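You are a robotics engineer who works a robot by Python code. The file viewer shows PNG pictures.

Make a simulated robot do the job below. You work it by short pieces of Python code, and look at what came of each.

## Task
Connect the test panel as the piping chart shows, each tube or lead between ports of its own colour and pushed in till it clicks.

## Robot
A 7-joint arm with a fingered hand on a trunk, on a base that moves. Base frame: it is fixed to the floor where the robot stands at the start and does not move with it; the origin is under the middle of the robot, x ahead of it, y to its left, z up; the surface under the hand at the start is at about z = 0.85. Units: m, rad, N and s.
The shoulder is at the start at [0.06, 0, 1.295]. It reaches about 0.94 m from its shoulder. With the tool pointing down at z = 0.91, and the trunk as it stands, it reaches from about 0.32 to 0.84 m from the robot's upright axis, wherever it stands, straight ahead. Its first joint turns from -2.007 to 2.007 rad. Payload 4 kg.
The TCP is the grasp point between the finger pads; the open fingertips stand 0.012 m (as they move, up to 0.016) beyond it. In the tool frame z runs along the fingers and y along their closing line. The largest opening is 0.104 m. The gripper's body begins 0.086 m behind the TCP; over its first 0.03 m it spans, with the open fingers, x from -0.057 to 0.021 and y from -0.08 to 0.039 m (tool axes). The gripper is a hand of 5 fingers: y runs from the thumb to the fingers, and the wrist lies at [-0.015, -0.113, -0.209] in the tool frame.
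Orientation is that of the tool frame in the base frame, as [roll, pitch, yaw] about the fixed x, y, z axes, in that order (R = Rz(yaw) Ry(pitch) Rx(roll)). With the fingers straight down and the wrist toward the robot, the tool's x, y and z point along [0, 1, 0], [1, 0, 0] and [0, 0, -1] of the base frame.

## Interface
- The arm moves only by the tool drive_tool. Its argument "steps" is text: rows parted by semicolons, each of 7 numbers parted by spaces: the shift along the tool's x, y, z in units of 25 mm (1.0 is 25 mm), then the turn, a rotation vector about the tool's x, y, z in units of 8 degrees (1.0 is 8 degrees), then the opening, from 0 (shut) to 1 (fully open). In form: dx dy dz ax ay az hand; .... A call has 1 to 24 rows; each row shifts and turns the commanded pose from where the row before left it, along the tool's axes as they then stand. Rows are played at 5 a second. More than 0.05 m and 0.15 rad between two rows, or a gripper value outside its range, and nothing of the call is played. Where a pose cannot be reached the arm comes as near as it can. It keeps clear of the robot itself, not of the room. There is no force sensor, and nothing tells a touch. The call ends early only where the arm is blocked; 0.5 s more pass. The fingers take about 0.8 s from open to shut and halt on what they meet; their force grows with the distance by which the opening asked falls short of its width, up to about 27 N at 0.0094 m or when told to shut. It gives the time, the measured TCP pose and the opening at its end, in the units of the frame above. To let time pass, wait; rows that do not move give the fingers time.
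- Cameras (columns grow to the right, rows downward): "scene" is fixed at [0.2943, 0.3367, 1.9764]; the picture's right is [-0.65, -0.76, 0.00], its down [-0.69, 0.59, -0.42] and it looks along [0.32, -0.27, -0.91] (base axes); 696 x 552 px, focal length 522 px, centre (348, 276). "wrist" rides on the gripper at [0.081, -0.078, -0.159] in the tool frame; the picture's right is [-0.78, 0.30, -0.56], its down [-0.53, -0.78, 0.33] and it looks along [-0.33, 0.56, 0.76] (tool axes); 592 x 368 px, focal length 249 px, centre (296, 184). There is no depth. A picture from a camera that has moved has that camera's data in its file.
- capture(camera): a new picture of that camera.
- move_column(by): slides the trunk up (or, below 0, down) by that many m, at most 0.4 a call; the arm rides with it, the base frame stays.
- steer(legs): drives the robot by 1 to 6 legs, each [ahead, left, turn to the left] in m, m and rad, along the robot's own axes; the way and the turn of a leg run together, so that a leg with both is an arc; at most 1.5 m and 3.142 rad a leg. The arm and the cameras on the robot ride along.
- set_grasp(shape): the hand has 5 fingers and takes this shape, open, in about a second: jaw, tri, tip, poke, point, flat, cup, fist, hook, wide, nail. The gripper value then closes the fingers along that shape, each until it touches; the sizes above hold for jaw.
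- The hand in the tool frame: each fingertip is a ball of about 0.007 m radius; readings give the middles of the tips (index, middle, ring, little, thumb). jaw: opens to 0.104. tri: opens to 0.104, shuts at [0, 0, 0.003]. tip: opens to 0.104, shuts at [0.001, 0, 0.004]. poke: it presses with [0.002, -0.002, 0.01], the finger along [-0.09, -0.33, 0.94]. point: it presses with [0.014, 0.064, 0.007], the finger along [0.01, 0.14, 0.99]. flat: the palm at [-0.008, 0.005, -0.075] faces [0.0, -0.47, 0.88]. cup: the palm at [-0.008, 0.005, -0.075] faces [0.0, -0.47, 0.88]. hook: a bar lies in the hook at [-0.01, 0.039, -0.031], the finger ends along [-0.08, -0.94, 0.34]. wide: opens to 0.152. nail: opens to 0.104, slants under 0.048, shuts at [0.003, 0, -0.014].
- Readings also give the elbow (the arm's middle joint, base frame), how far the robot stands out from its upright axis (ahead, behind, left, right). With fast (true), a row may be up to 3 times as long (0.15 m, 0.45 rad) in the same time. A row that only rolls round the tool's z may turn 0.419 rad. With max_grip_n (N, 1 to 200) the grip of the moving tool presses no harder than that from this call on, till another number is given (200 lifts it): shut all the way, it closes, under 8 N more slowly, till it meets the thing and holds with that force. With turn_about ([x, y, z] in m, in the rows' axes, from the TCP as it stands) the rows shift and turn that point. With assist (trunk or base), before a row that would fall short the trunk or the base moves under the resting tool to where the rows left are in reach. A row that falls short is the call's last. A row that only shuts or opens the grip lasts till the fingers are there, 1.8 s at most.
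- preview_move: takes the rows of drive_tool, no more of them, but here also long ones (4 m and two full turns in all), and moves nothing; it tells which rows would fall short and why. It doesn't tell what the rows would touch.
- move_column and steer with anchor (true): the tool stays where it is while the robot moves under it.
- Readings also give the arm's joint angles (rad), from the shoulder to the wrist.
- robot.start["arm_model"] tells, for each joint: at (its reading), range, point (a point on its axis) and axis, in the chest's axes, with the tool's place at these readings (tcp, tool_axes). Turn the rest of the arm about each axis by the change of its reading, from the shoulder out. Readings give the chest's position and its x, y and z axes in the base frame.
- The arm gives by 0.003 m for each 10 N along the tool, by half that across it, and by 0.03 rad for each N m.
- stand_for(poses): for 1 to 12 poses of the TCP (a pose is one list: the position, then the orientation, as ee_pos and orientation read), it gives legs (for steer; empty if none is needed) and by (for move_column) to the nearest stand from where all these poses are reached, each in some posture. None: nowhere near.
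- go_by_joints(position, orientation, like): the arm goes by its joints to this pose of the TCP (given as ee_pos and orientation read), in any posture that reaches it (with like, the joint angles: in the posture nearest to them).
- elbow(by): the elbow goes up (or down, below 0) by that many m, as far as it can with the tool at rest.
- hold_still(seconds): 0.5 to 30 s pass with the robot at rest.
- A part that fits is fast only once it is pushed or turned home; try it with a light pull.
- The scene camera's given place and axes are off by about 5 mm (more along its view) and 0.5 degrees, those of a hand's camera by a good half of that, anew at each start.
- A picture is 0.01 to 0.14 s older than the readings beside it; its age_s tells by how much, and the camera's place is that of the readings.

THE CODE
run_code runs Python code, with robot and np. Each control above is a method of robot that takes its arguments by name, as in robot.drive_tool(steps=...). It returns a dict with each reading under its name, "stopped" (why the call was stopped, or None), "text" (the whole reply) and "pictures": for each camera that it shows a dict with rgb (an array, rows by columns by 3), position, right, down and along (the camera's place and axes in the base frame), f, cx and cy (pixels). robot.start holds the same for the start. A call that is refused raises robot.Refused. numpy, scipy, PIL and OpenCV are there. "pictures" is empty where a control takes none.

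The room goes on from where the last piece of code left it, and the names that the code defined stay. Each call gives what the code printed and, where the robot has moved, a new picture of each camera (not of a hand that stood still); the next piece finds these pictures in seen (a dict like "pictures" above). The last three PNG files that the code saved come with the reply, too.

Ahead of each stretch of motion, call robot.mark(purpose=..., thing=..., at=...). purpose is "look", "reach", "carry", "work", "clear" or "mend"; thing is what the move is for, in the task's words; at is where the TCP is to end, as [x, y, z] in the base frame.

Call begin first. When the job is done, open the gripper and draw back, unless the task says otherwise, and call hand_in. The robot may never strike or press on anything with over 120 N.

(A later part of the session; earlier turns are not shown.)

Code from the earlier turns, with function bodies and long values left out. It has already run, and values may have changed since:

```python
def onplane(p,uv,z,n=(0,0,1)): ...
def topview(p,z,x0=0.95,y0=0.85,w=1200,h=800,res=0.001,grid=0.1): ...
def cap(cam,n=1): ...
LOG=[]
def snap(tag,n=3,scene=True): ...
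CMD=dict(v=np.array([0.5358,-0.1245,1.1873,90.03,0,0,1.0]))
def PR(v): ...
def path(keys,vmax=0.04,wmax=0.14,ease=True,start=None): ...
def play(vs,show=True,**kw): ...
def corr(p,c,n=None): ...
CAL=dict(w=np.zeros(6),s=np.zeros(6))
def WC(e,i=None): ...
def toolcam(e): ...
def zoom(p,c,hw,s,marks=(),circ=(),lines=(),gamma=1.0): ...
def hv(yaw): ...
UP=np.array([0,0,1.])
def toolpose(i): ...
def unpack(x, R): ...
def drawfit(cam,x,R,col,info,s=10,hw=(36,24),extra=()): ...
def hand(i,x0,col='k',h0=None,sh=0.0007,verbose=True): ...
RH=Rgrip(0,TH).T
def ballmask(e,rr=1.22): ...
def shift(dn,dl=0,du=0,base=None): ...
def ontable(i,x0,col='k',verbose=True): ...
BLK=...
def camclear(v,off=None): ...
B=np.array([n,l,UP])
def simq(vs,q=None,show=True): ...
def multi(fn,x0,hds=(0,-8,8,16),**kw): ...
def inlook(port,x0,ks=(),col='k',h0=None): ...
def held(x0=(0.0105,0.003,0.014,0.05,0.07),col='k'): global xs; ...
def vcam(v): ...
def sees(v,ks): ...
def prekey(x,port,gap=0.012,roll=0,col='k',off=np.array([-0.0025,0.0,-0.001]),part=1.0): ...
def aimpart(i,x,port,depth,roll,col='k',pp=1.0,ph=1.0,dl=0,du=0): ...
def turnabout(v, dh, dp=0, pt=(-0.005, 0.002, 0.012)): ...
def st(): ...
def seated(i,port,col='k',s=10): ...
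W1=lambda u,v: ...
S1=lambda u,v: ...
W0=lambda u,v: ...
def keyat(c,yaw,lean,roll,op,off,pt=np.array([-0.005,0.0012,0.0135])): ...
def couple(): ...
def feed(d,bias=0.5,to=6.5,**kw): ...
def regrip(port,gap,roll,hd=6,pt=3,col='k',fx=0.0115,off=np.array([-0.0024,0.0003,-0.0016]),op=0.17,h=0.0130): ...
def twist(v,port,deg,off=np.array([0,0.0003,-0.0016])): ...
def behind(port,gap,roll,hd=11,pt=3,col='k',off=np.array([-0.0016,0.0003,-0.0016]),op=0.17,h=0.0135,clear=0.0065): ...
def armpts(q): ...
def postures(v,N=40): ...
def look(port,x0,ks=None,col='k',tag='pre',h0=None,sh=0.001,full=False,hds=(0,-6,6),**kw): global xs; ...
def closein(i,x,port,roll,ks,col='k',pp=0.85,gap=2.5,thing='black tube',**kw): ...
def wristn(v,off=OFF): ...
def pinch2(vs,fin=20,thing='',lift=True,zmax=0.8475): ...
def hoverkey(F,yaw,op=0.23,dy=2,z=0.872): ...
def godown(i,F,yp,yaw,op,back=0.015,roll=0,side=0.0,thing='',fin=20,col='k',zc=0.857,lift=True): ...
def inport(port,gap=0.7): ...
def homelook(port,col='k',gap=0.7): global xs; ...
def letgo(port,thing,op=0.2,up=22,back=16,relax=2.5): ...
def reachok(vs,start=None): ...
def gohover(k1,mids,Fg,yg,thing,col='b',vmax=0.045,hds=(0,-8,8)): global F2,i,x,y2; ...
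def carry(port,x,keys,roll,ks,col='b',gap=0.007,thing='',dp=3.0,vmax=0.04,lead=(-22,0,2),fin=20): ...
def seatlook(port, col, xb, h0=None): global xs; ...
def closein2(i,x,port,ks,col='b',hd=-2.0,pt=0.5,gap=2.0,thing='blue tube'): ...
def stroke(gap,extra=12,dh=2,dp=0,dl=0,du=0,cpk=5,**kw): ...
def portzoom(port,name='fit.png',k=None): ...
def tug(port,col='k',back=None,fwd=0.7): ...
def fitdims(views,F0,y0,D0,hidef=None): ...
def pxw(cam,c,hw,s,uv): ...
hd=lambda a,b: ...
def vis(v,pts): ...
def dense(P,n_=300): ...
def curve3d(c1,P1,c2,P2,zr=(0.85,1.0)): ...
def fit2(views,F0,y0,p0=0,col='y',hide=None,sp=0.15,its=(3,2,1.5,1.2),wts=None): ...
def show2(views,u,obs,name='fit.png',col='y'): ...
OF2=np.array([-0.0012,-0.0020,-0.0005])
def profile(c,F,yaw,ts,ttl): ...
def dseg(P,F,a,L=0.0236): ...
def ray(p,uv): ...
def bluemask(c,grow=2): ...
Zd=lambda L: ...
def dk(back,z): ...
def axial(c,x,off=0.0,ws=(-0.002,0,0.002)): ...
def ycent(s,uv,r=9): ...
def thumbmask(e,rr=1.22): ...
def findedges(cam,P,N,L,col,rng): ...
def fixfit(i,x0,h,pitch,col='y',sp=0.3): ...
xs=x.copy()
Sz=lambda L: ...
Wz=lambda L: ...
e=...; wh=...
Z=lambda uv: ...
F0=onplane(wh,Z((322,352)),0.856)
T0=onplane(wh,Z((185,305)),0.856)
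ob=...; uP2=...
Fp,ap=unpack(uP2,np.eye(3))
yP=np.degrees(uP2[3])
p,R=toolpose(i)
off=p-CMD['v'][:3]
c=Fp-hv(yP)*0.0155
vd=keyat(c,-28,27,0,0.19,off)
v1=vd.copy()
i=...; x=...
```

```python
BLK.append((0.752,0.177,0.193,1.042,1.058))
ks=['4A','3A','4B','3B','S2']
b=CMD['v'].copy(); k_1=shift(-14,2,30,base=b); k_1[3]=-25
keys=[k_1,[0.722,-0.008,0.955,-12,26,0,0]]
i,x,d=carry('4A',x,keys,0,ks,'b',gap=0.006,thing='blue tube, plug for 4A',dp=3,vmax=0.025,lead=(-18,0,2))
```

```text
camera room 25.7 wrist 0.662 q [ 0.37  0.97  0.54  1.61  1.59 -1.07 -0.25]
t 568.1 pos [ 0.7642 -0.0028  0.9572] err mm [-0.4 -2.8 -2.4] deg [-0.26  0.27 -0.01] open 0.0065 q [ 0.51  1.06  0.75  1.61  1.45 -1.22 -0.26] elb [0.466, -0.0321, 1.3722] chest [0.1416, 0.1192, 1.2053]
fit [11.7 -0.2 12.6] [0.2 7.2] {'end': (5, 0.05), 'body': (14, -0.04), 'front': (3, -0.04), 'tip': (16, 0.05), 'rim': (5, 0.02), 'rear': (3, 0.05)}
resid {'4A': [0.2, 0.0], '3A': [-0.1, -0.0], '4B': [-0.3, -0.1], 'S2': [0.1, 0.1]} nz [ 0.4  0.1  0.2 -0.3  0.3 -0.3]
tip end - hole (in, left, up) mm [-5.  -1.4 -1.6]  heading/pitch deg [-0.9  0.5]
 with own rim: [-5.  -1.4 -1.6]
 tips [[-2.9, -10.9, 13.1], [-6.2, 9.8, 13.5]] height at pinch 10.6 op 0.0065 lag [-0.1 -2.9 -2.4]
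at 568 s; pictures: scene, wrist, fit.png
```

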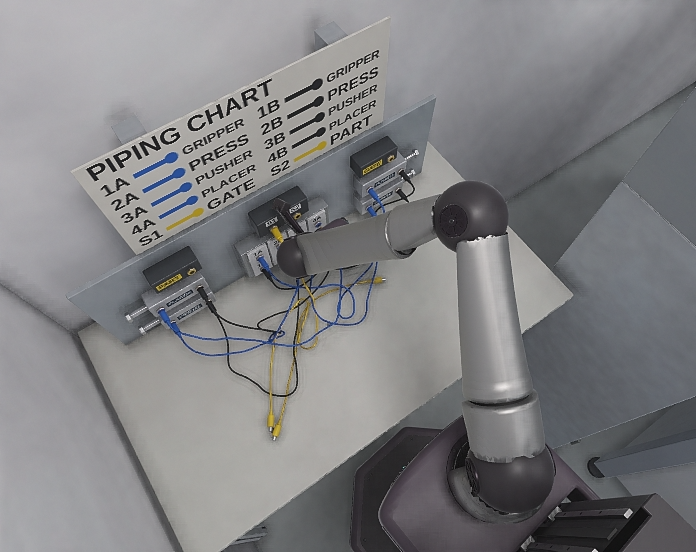

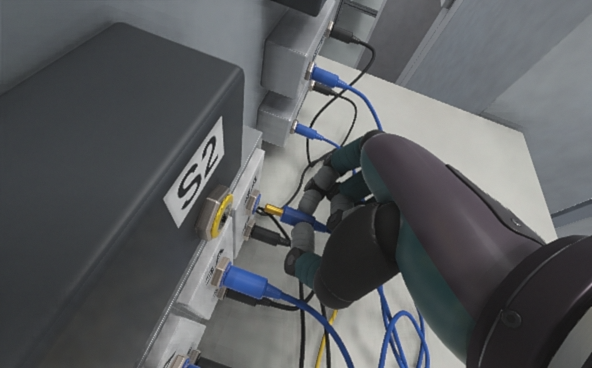

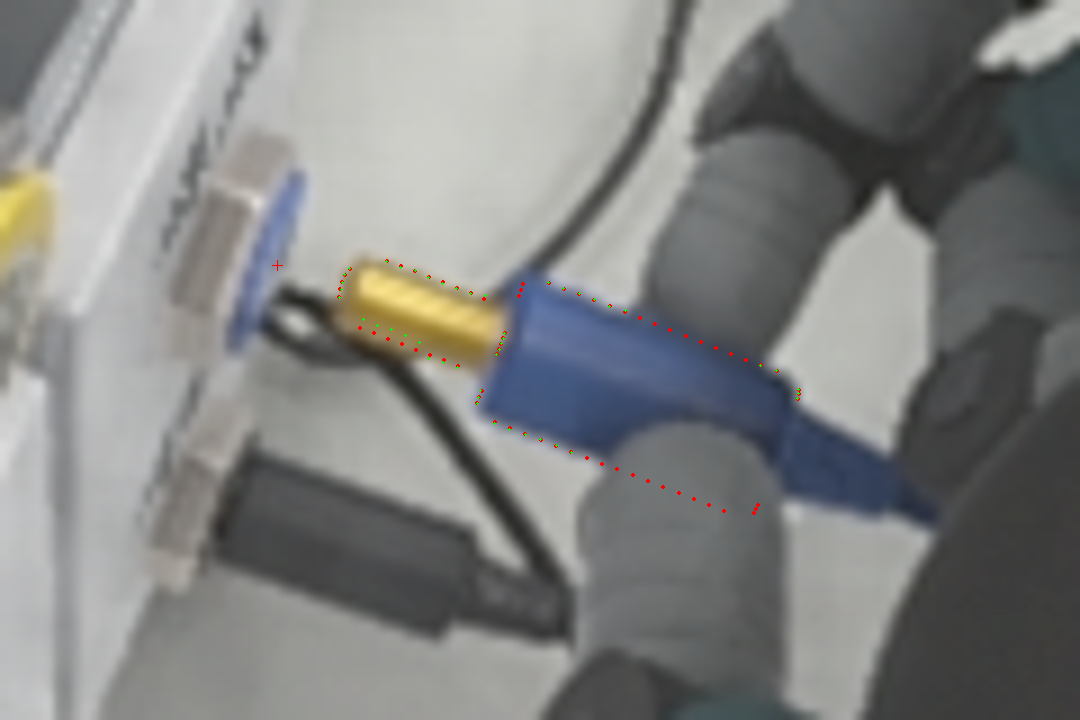

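```python
i,x,d=closein2(i,x,'4A',ks,'b',hd=-2,pt=0.5,thing='blue tube')
```

```text
[ 0.7678  0.0016  0.9612 -8.37   23.554   0.      0.    ] camera room 26.0
fit [11.7 -0.4 12.4] [0.4 8.1] {'end': (5, 0.05), 'body': (14, -0.04), 'front': (4, -0.01), 'tip': (16, 0.17), 'rim': (5, 0.02), 'rear': (3, 0.02)}
resid {'4A': [-0.2, -0.2], '3A': [-0.1, -0.4], '4B': [-0.2, 0.1], 'S2': [0.2, 0.3]} nz [-0.5 -0.3  1.  -1.   1.2 -0.4]
tip end - hole (in, left, up) mm [-2.6  0.3  0.3]  heading/pitch deg [-1.7  1.4]
 with own rim: [-2.6  0.3  0.4]
 tips [[-2.9, -10.9, 13.1], [-6.2, 9.8, 13.5]] height at pinch 10.1 op 0.0065 lag [-2.  -1.1 -2.7]
at 569 s; pictures: scene, wrist, fit.png
```

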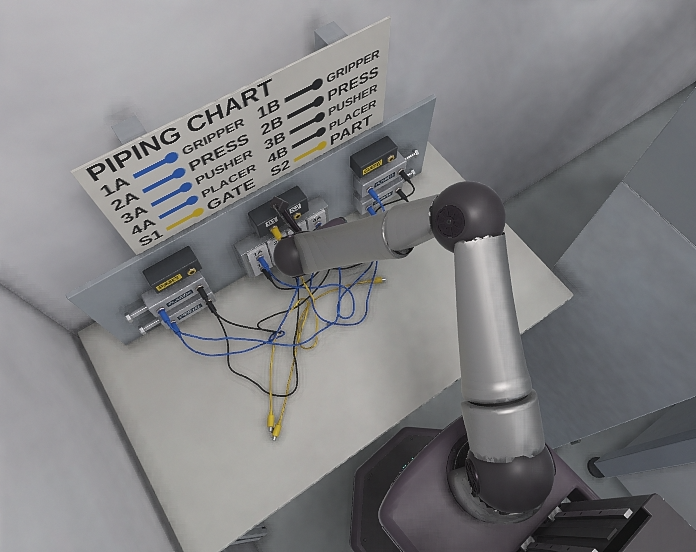

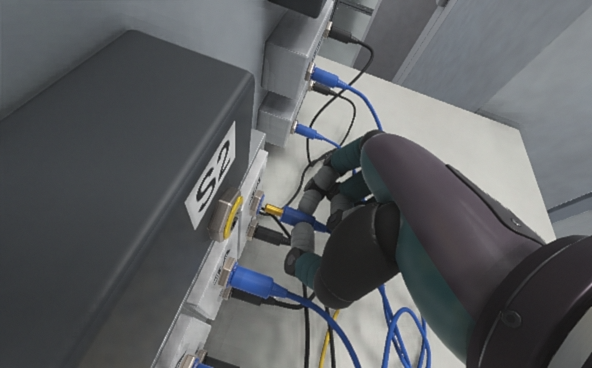

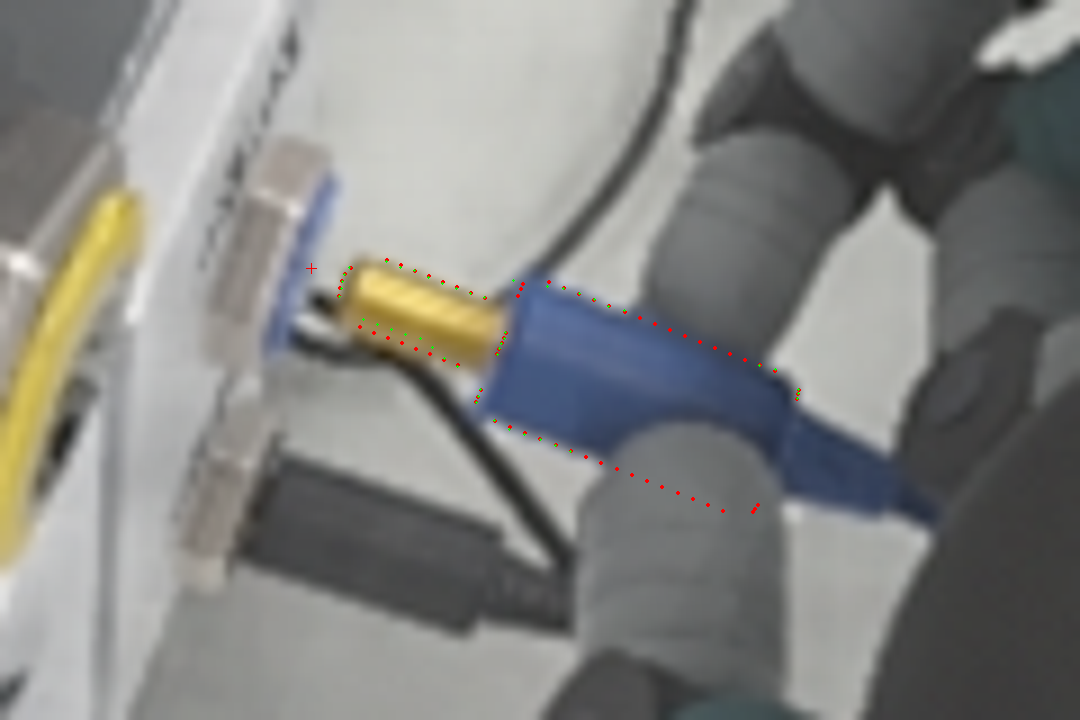

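```python
feed(d,bias=0.0,to=5,show=False); st(); i,x,d=inlook('4A',x,col='b')
```

```text
lag [-1.5 -2.  -2.7] pos [769.3  82.  957.9] tips [[-3.5, -10.9, 12.8], [-6.2, 9.8, 13.5]] op 0.006
in hand [11.  -0.5 12.1] [1.1 8.3] tips [[-3.5, -10.9, 12.8], [-6.2, 9.8, 13.5]] lag [-1.5 -2.  -2.7] op 0.006
tip end - hole (in, left, up) mm [ 3.4 -0.4 -1.6]  heading/pitch deg [-1.   1.7]
body gap mm 10.0
at 570 s; pictures: scene, wrist, fit.png
```

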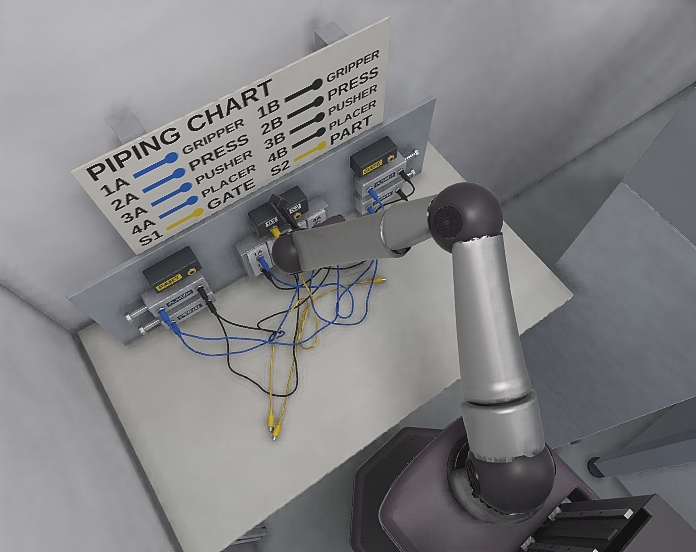

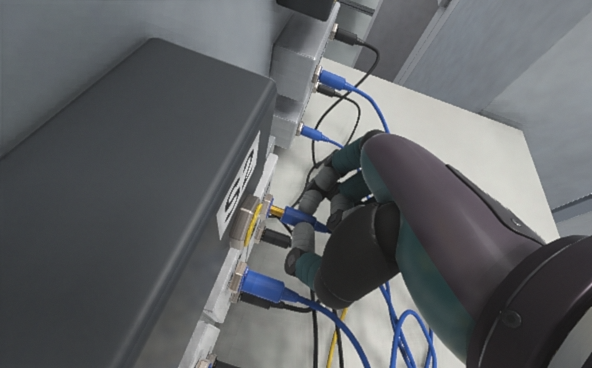

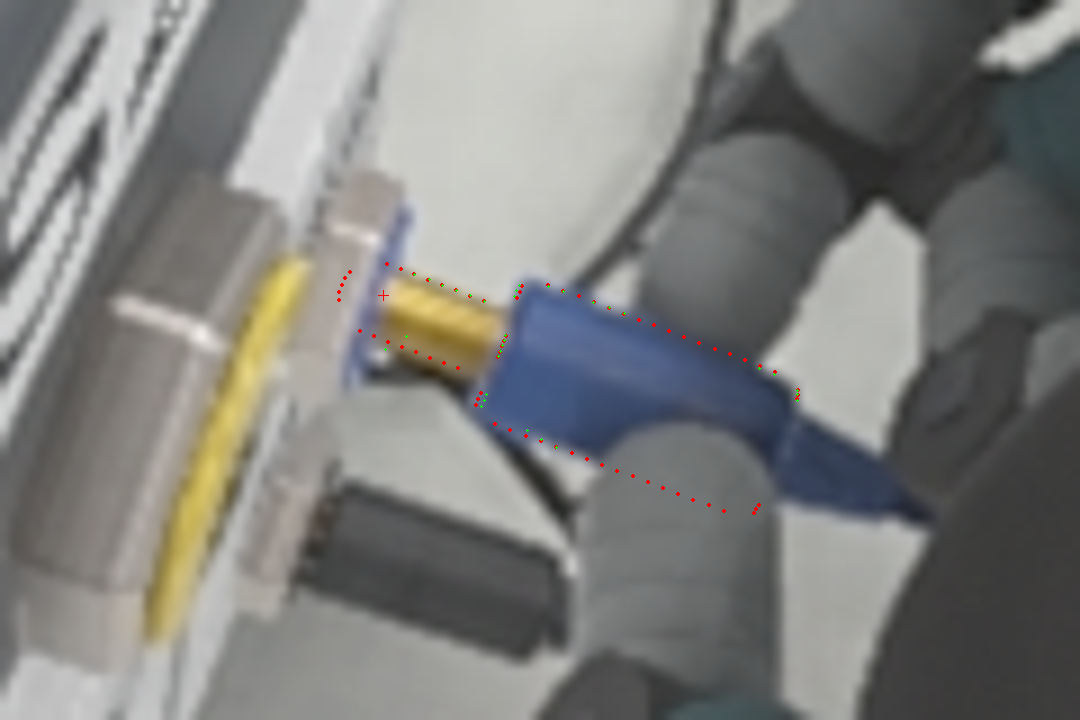

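```python
xb=x.copy(); h0=xs[2]
stroke(10.0,12.5,dh=2,dp=0,dl=0.8,du=0.2,cpk=5.5,max_grip_n=22); i,x,d=seatlook('4A','b',xb,h0)
```

```text
lag [-10.5  -3.5  -0.2] pos [782.7  81.7 958.8] tips [[-4.0, -11.3, 13.4], [-10.5, 8.8, 13.4]] op 0.0075
in hand [ 6.9 -2.2 12. ] [-0.1  6.6] {'rear': 3, 'body': 8} tips [[-4.0, -11.3, 13.4], [-10.5, 8.8, 13.4]] lag [-10.5  -3.5  -0.2] op 0.0075
tip end - hole (in, left, up) mm [13.1 -2.9 -0.1]  heading/pitch deg [-4.8  0. ]
body gap mm 0.4
at 571 s; pictures: scene, wrist, fit.png
```

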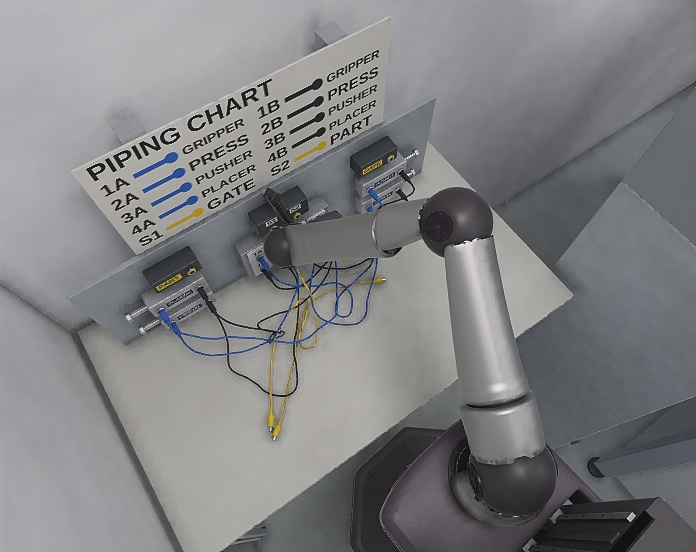

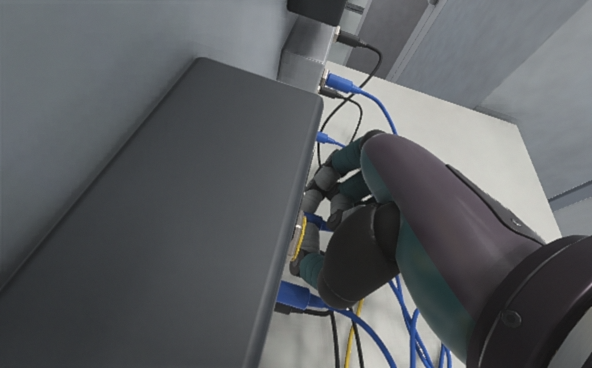

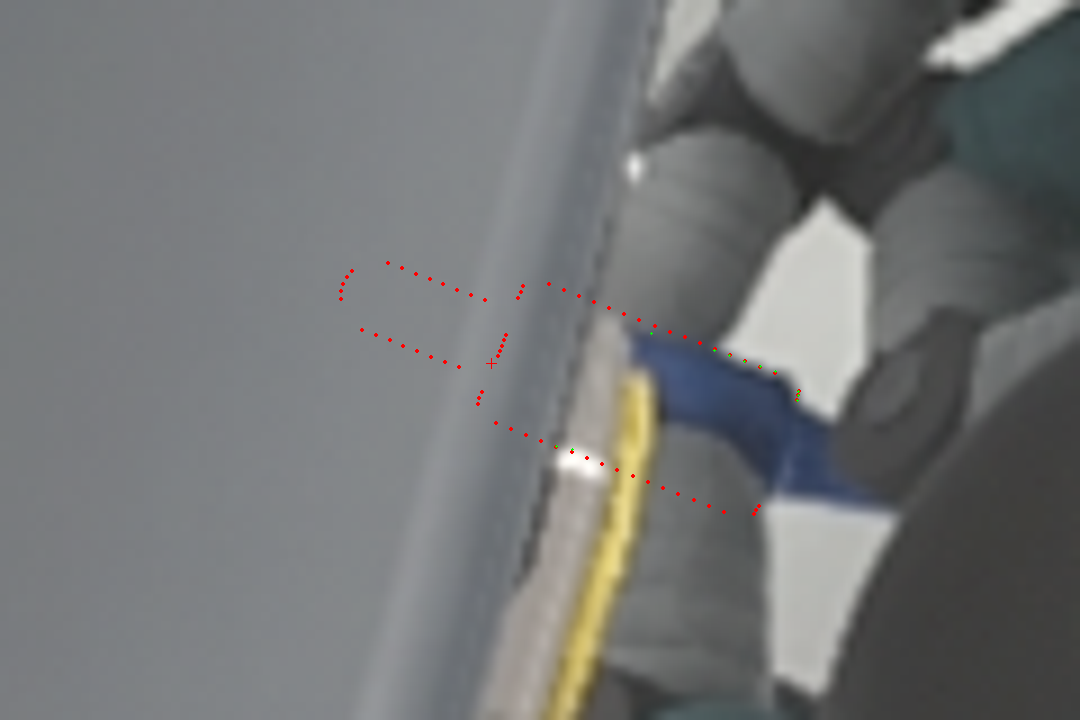

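```python
tug('4A','b',fwd=1.0); i,x,d=seatlook('4A','b',xb,h0)
s12=corr(cap('scene',10),CAL['s']); topview(s12,0.857,x0=0.82,y0=0.42,w=1400,h=850,res=0.0004,grid=0.05).save('top.png')
```

```text
lag [ 2.2 -1.1 -1.1] pos [780.4  81.9 958.7] tips [[-4.0, -11.3, 13.4], [-8.3, 8.8, 14.4]] op 0.0063
in hand [ 1.9  3.5 16.1] [23.7 29. ] {'body': 5, 'front': 5, 'tip': 5, 'rim': 5} tips [[-4.0, -11.3, 13.4], [-8.3, 8.8, 14.4]] lag [ 2.2 -1.1 -1.1] op 0.0063
tip end - hole (in, left, up) mm [4.5 8.9 9.4]  heading/pitch deg [16.7 22.3]
body gap mm 9.0
at 572 s; pictures: scene, wrist, fit.png, top.png
```

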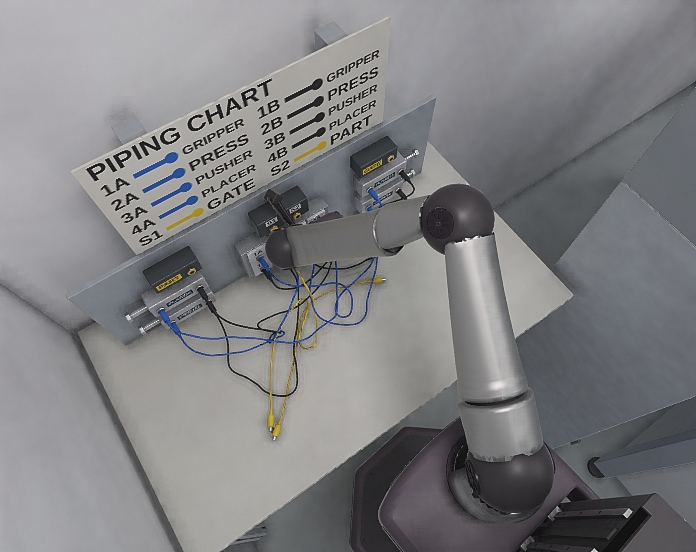

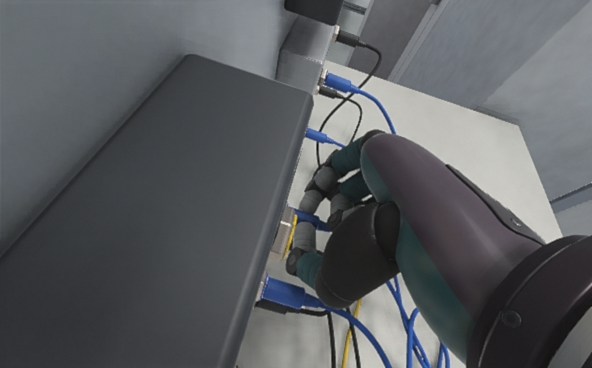

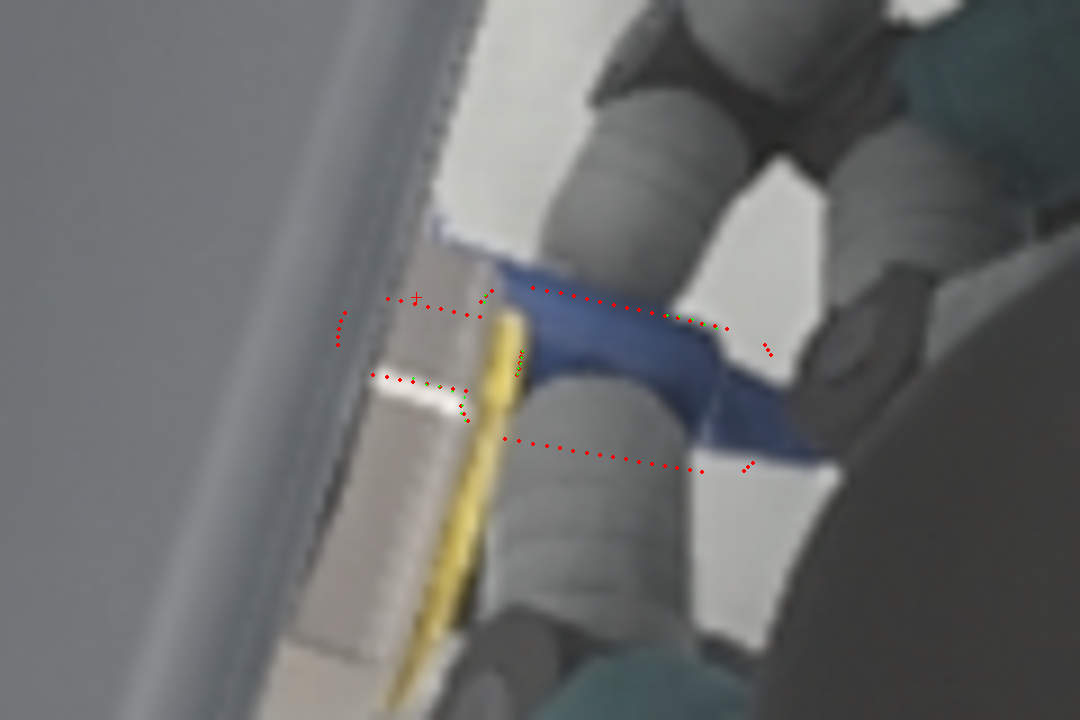

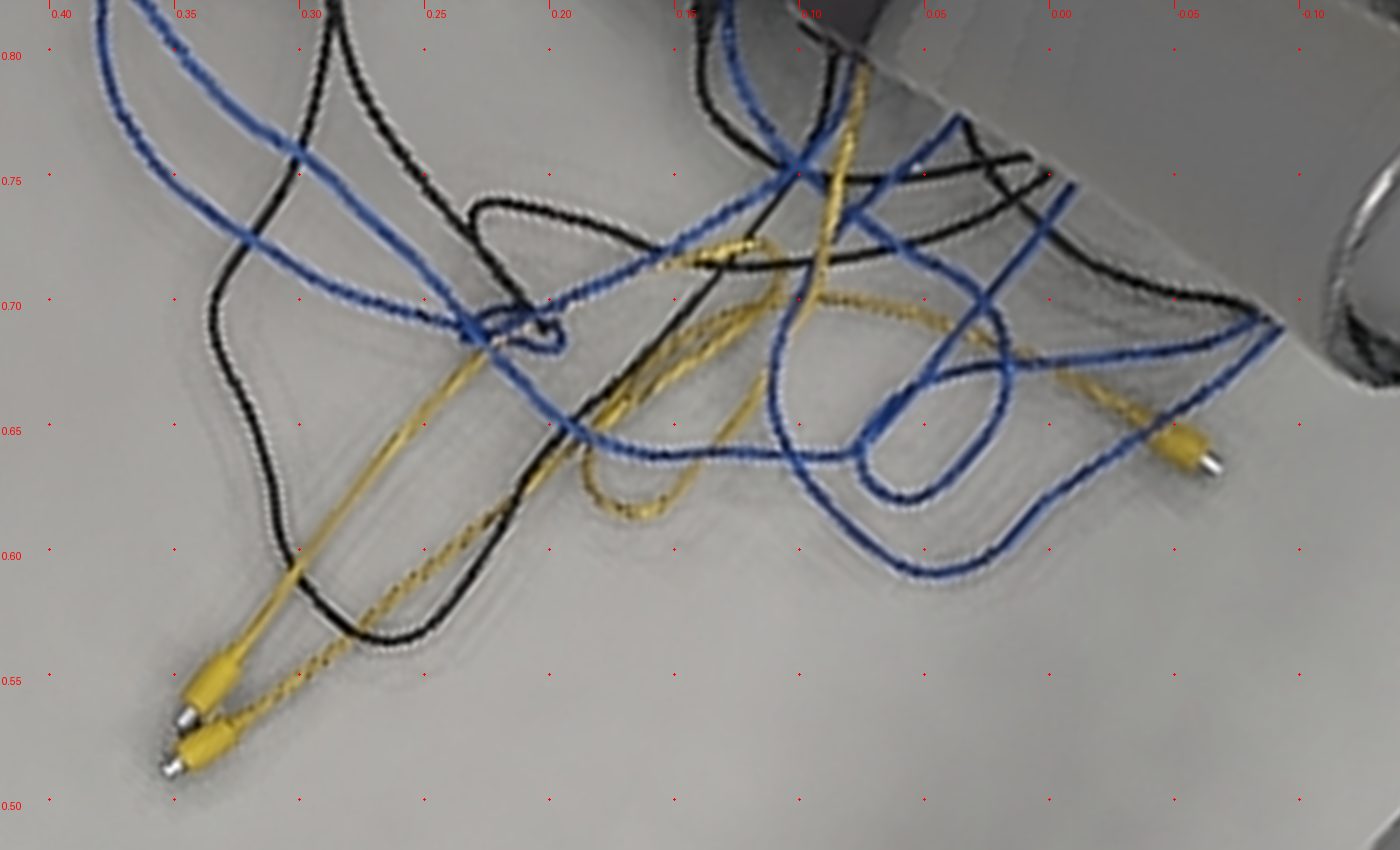

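```python
uA5,oa=fit2([s12],[0.638,-0.059,0.8567],-122,0,sp=0.02,hide=[bluemask(s12,1)]); show2([s12],uA5,oa,'a.png')
FA=uA5[:3].copy(); yA=np.degrees(uA5[3])
def tk(al,lf,z,yaw=-102,lean=13,roll=8,op=0.27):
    c=FA+hv(yA)*al+np.cross(UP,hv(yA))*lf; c[2]=z; return keyat(c,yaw,lean,roll,op,OF2)
vp=tk(-0.013,0,0.8605)
mids=[[0.70,-0.012,1.0,-22,23,0,0.23],[0.615,-0.075,0.985,-72,18,4,0.27],tk(0.042,-0.012,0.905),tk(0.028,-0.004,0.868),vp]
vo=shift(3.5); vo[6]=0.2; u=B@(PR(vo)[1]@RH[:,2]); k1=shift(-19,u[1]*21,u[2]*21,base=vo)
vs=path([k1]+mids,vmax=0.035,start=vo); print(reachok(vs),max(wristn(v)[0] for v in vs),min(camclear(v) for v in vs),wristn(vp),simq(vs,show=False)[-1].round(2))
```

```text
[ 0.6376 -0.0601  0.8567] [-122.6    0. ] [49]
True 0.735 33.0 [0.735 0.076 1.06 ] [ 0.69  1.42  0.85  1.22  2.12 -1.51  0.6 ]
at 572 s; pictures: scene, wrist, a.png
```

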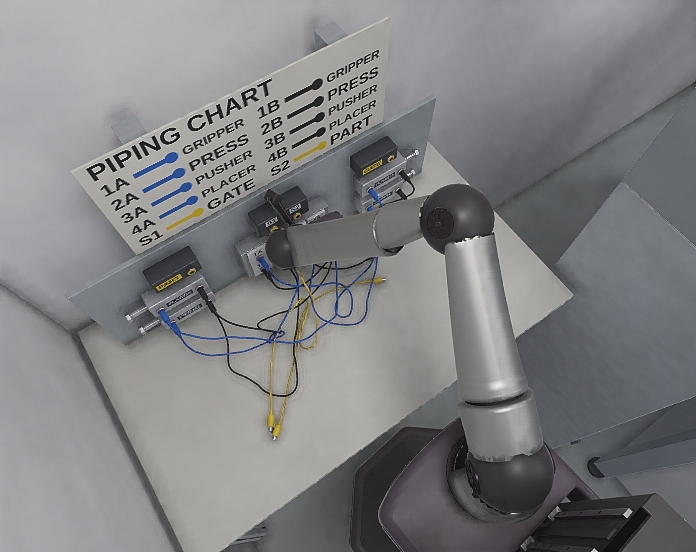

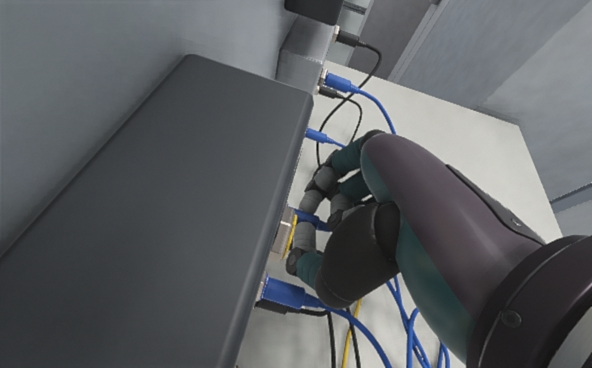

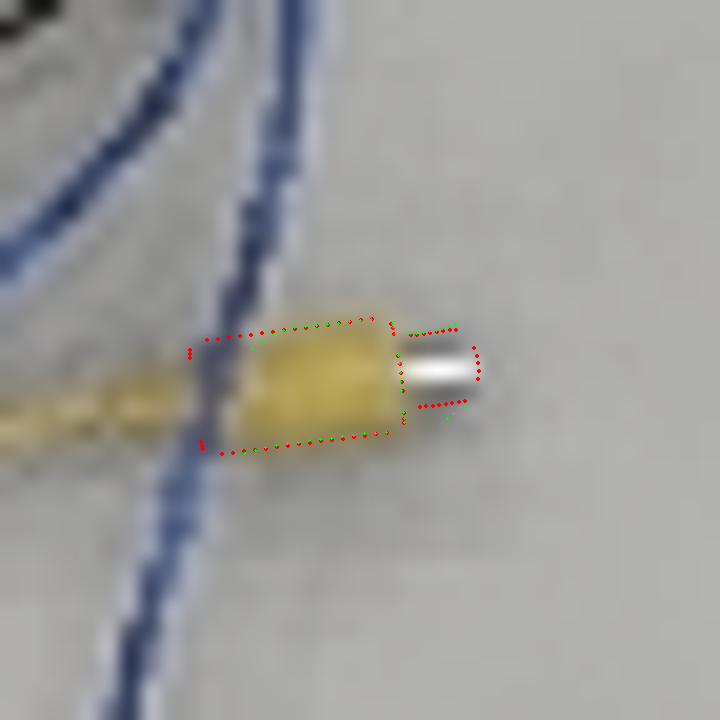

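```python
vp=tk(-0.013,0,0.8622); mids[-1]=vp
k1=letgo('4A','blue tube',op=0.2,relax=3.5,up=21,back=19)
robot.mark(purpose='reach',thing='yellow lead, plug for GATE',at=[float(a) for a in vp[:3]])
play(path([k1]+mids[:-1],vmax=0.035)[:-1]+path([mids[-2],vp],vmax=0.014,start=path([k1]+mids[:-1],vmax=0.035)[-2]))
e=snap('a2grip',n=5); i=len(LOG)-1; w=WC(e,i); print((e['tips'][[0,4]]@RH*1e3).round(1))
zoom(w,(300,235),(90,70),7,gamma=0.8,marks=[FA,FA-hv(yA)*0.023]).save('wz.png')
```

```text
t 578.8 pos [ 0.6449 -0.0502  0.8465] err mm [-1.6 -2.1 -1.8] deg [ 0.07  0.37 -0.01] open 0.0261 q [ 0.63  1.36  0.71  1.23  2.26 -1.44  0.55] elb [0.4782, -0.0794, 1.2786] chest [0.1422, 0.1202, 1.2068]
[[ -5.2 -21.7  11.8]
 [ -4.6  21.   14.6]]
at 579 s; pictures: scene, wrist, wz.png
```

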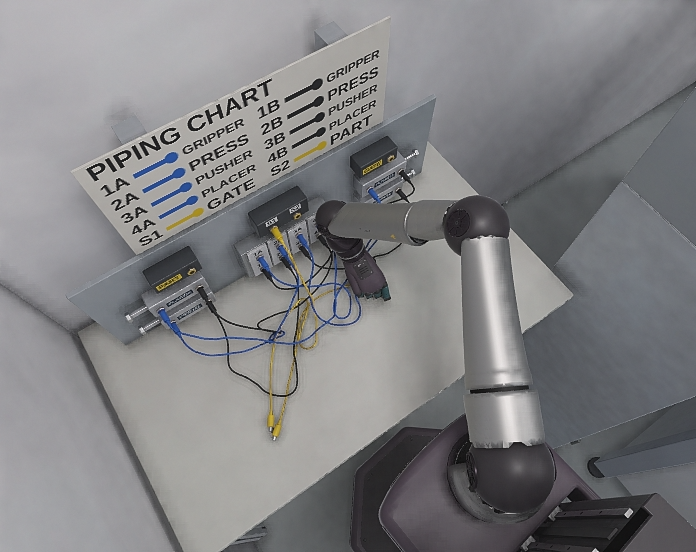

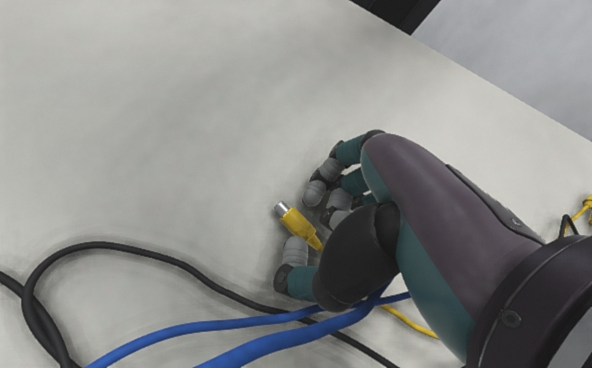

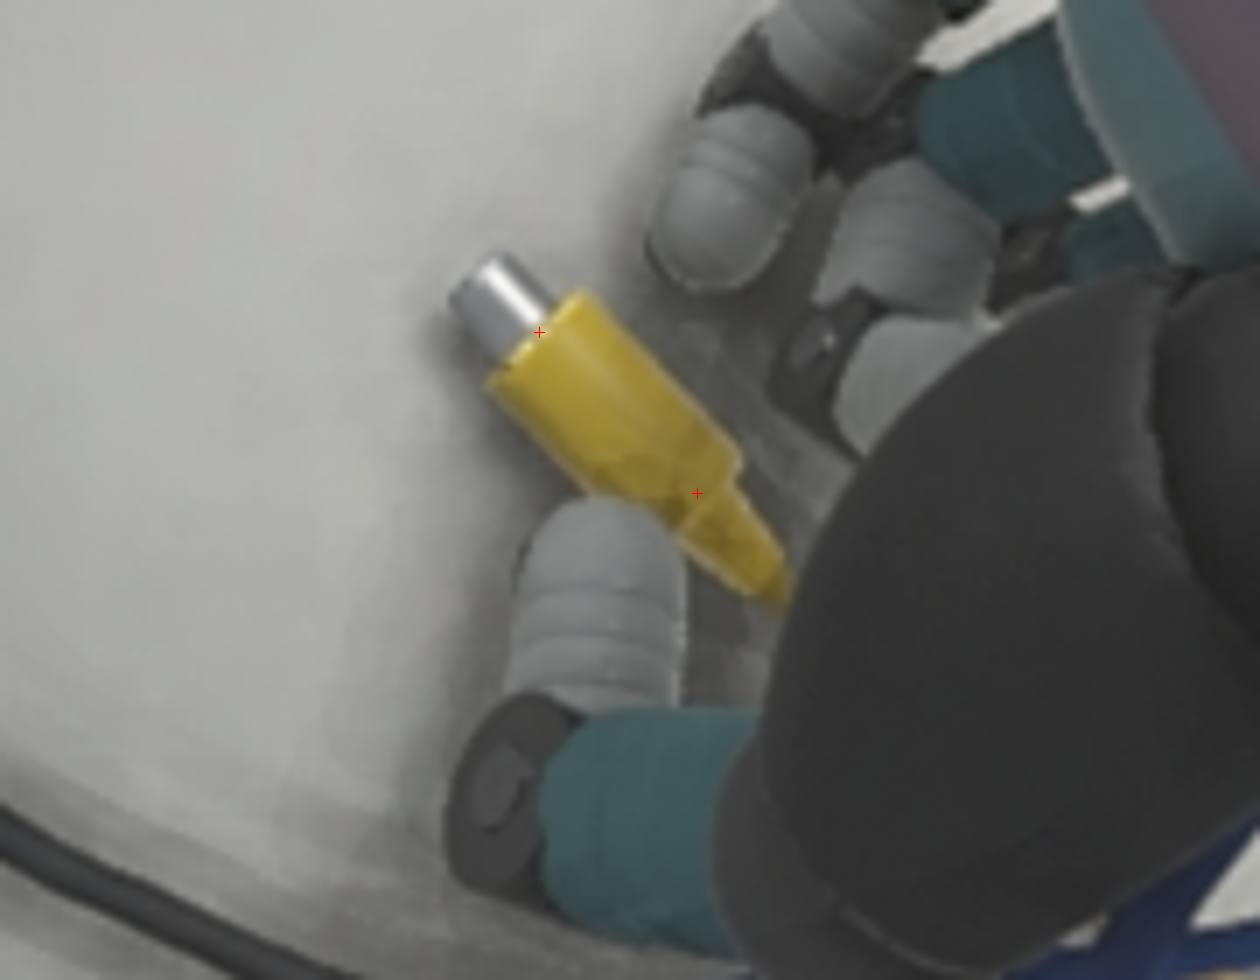

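```python
b=CMD['v'].copy(); v1=b.copy(); v1[6]=0; v1[2]-=0.0005
c=FA-hv(yA)*0.013; c1=c+hv(-122)*0.03; c1[2]=0.8645; c2=c+hv(-122)*0.078; c2[2]=0.8605
K=[keyat(c1,-102,18,5,0,OF2),keyat(c2,-100,30,0,0,OF2)]; print(wristn(K[-1]))
robot.mark(purpose='carry',thing='yellow lead, plug for GATE: out from under the tubes',at=[float(a) for a in K[-1][:3]])
play([v1],max_grip_n=6,show=False); play(path(K,vmax=0.02))
e=snap('a2out',n=5); i=len(LOG)-1; w=WC(e,i); print((e['tips'][[0,4]]@RH*1e3).round(1))
zoom(w,(300,235),(90,70),7,gamma=0.8).save('wz.png')
```

```text
[0.729 0.058 1.021]
t 582.3 pos [ 0.6014 -0.1206  0.8484] err mm [-1.1 -2.6  0.9] deg [-0.14  0.31  0.03] open 0.0066 q [ 0.57  1.39  0.55  1.18  2.16 -1.58  0.6 ] elb [0.4896, -0.0682, 1.2717] chest [0.1421, 0.1204, 1.2068]
[[-3.1 -9.7 13.6]
 [-5.2 14.6 14.9]]
at 582 s; pictures: scene, wrist, wz.png
```

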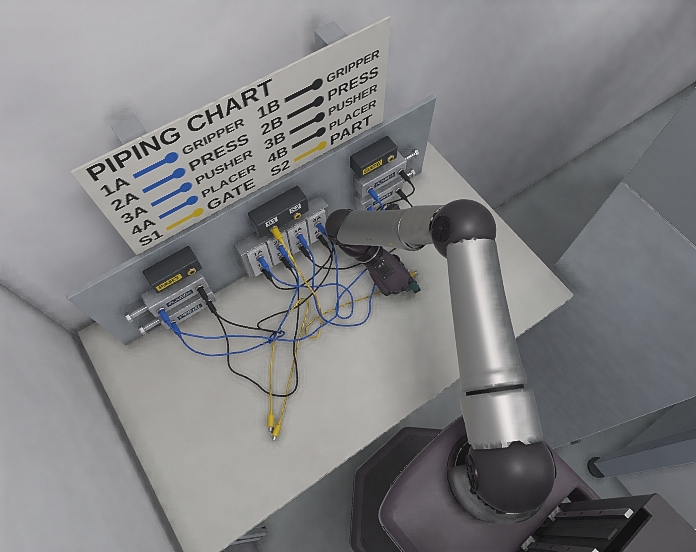

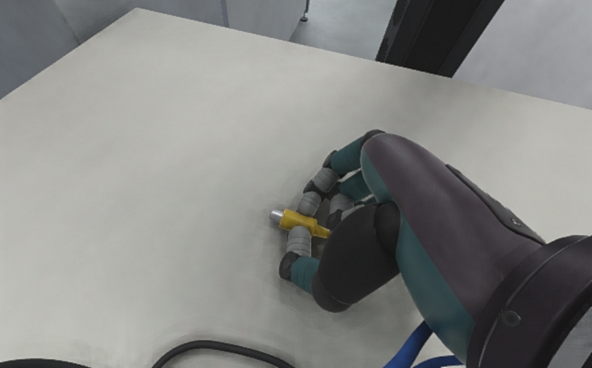

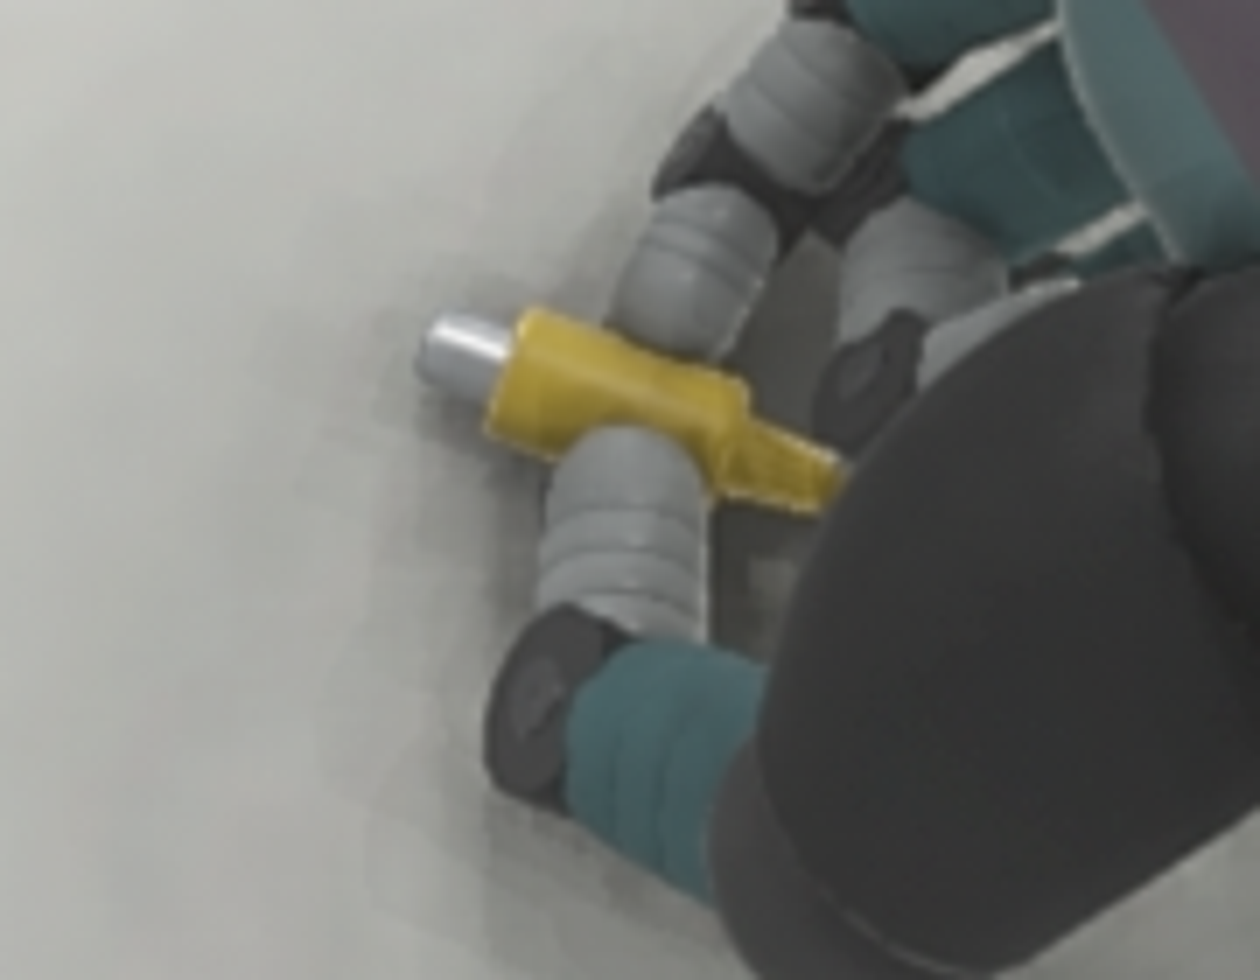

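```python
x0=np.r_[0.0105,0.003,0.0105,0.0,0.0]
xa,info=multi(lambda u:ontable(i,u,'y'),x0,hds=(0,-5,5))
for h0_ in (0.008,0.012):
    x,info=multi(lambda u:hand(i,u,'y',h0=h0_,sh=0.004),x0,hds=(0,-5,5))
drawfit(toolcam(e),x,RH,'y',info,s=12,hw=(44,30)).save('fit.png')
```

```text
fit [10.5  1.4  9.1] [-2.4 -0.2] {'end': (2, 0.01), 'body': (9, 0.0), 'front': (6, -0.4), 'tip': (3, 0.26), 'rim': (5, 0.12), 'rear': (3, -0.38)}
fit [10.4  2.  10.1] [-3.2 -1.1] {'end': (2, 0.01), 'body': (20, 0.05), 'front': (6, -0.35), 'tip': (3, 0.35), 'rim': (5, 0.21), 'rear': (3, -0.1)}
fit [10.3  2.1 10.3] [-3.2 -1. ] {'end': (2, 0.03), 'body': (20, 0.06), 'front': (6, -0.35), 'tip': (3, 0.35), 'rim': (5, 0.21), 'rear': (3, -0.09)}
at 582 s; pictures: fit.png
```

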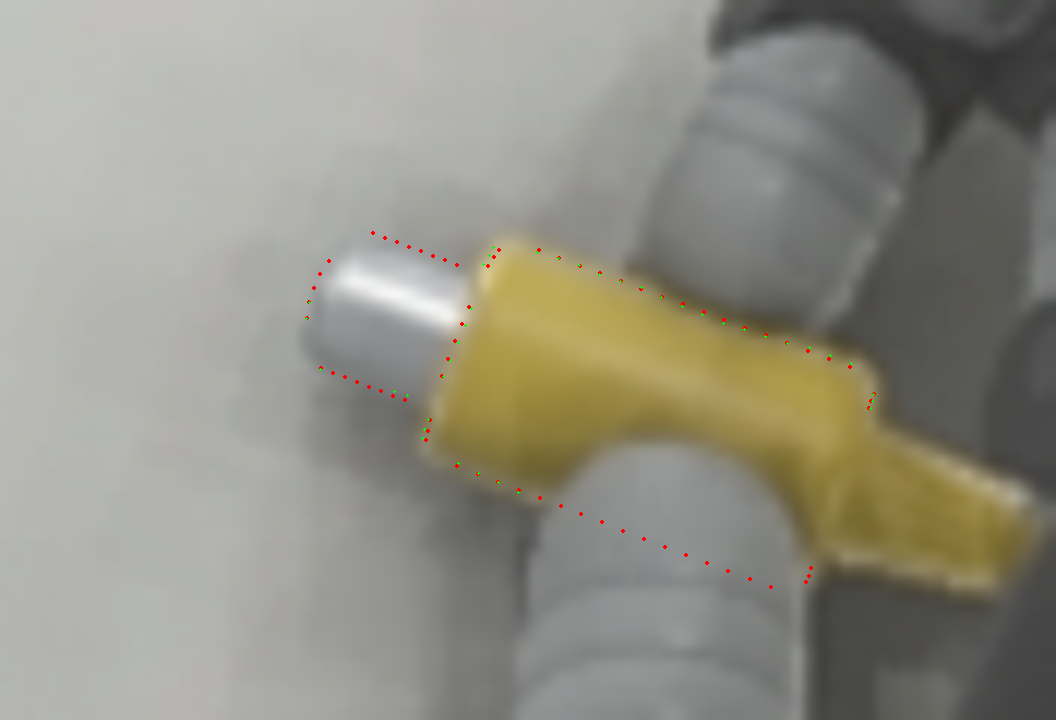

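```python
b=CMD['v'].copy(); v1=b.copy(); v1[2]-=0.0036; u1=v1.copy(); u1[2]+=0.008; u2=v1.copy(); u2[2]+=0.018
robot.mark(purpose='reach',thing='yellow lead, plug for GATE',at=[float(a) for a in v1[:3]])
play([v1],max_grip_n=3); play([v1,u1,u2],max_grip_n=20)
i,x=held((0.0104,0.0025,0.0115,-0.03,0.0),'y')
```

```text
t 583.0 pos [ 0.6016 -0.1207  0.8451] err mm [-0.9 -2.7  1.2] deg [-0.21  0.27  0.12] open 0.0075 q [ 0.57  1.4   0.55  1.18  2.16 -1.58  0.6 ] elb [0.4922, -0.0625, 1.2665] chest [0.1417, 0.1205, 1.2068]
t 584.1 pos [ 0.6019 -0.12    0.8604] err mm [-0.6 -2.  -1.5] deg [-0.16  0.21  0.2 ] open 0.0059 q [ 0.58  1.36  0.56  1.2   2.17 -1.59  0.6 ] elb [0.4866, -0.0659, 1.2812] chest [0.1421, 0.1203, 1.2067]
fit [10.5  1.4  9.7] [-1.4  1.7] {'end': (3, 0.06), 'body': (20, 0.06), 'front': (6, -0.04), 'tip': (5, 0.0), 'rim': (5, 0.08), 'rear': (3, -0.03)}
tips [[-4.2, -9.4, 12.7], [-4.9, 12.8, 14.1]] op 0.0059
at 584 s; pictures: scene, wrist, fit.png
```

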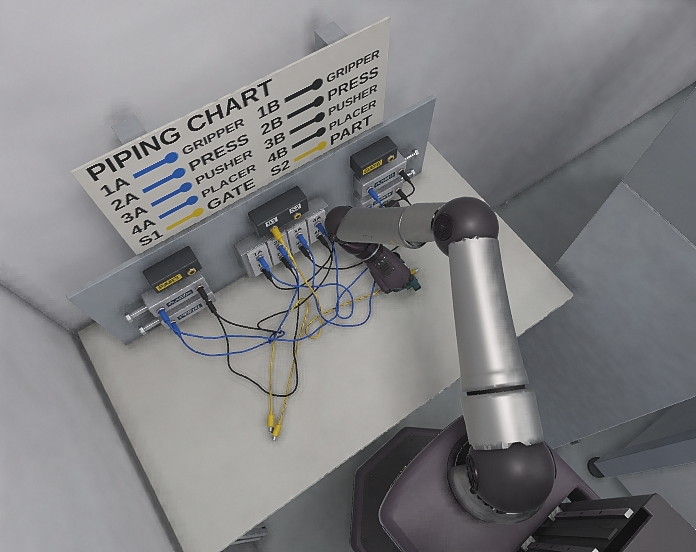

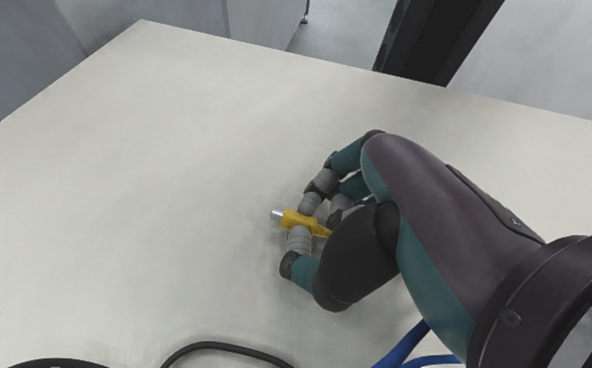

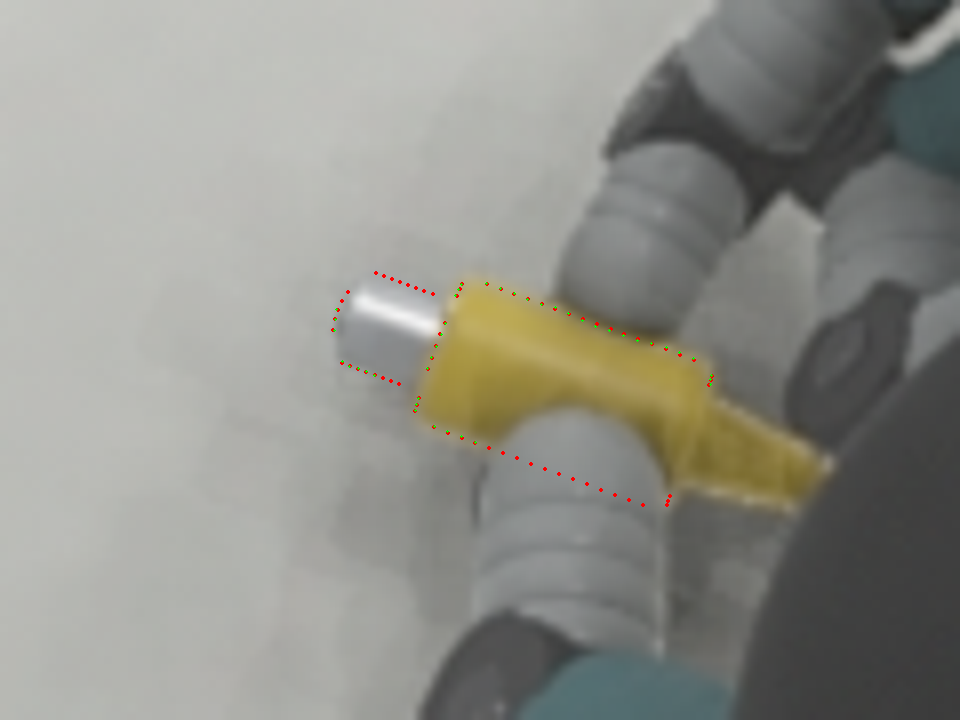

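```python
s12=corr(cap('scene',12),CAL['s']); zoom(s12,(325,295),(70,70),9).save('sz.png')
topview(s12,0.857,x0=0.85,y0=0.30,w=1200,h=850,res=0.0004,grid=0.05).save('top.png')
ks=['GATE','RuA','RuB','RlA','RlB']
xg=x.copy(); xg[4]+=np.radians(7); pk=prekey(xg,'GATE',0.008,0,'y'); print(pk.round(3),sees(pk,ks),camclear(shift(22,base=pk)))
```

```text
[ 0.746 -0.194  1.058 -4.817 21.269  0.     0.   ] {'GATE': ([263, 209], 0.18, 0.05), 'RuA': ([228, 296], 0.24, 0.04), 'RuB': ([267, 210], 0.26, 0.04), 'RlA': ([227, 304], 0.32, 0.03), 'RlB': ([259, 234], 0.33, 0.03)} 19.9
at 584 s; pictures: sz.png, top.png
```

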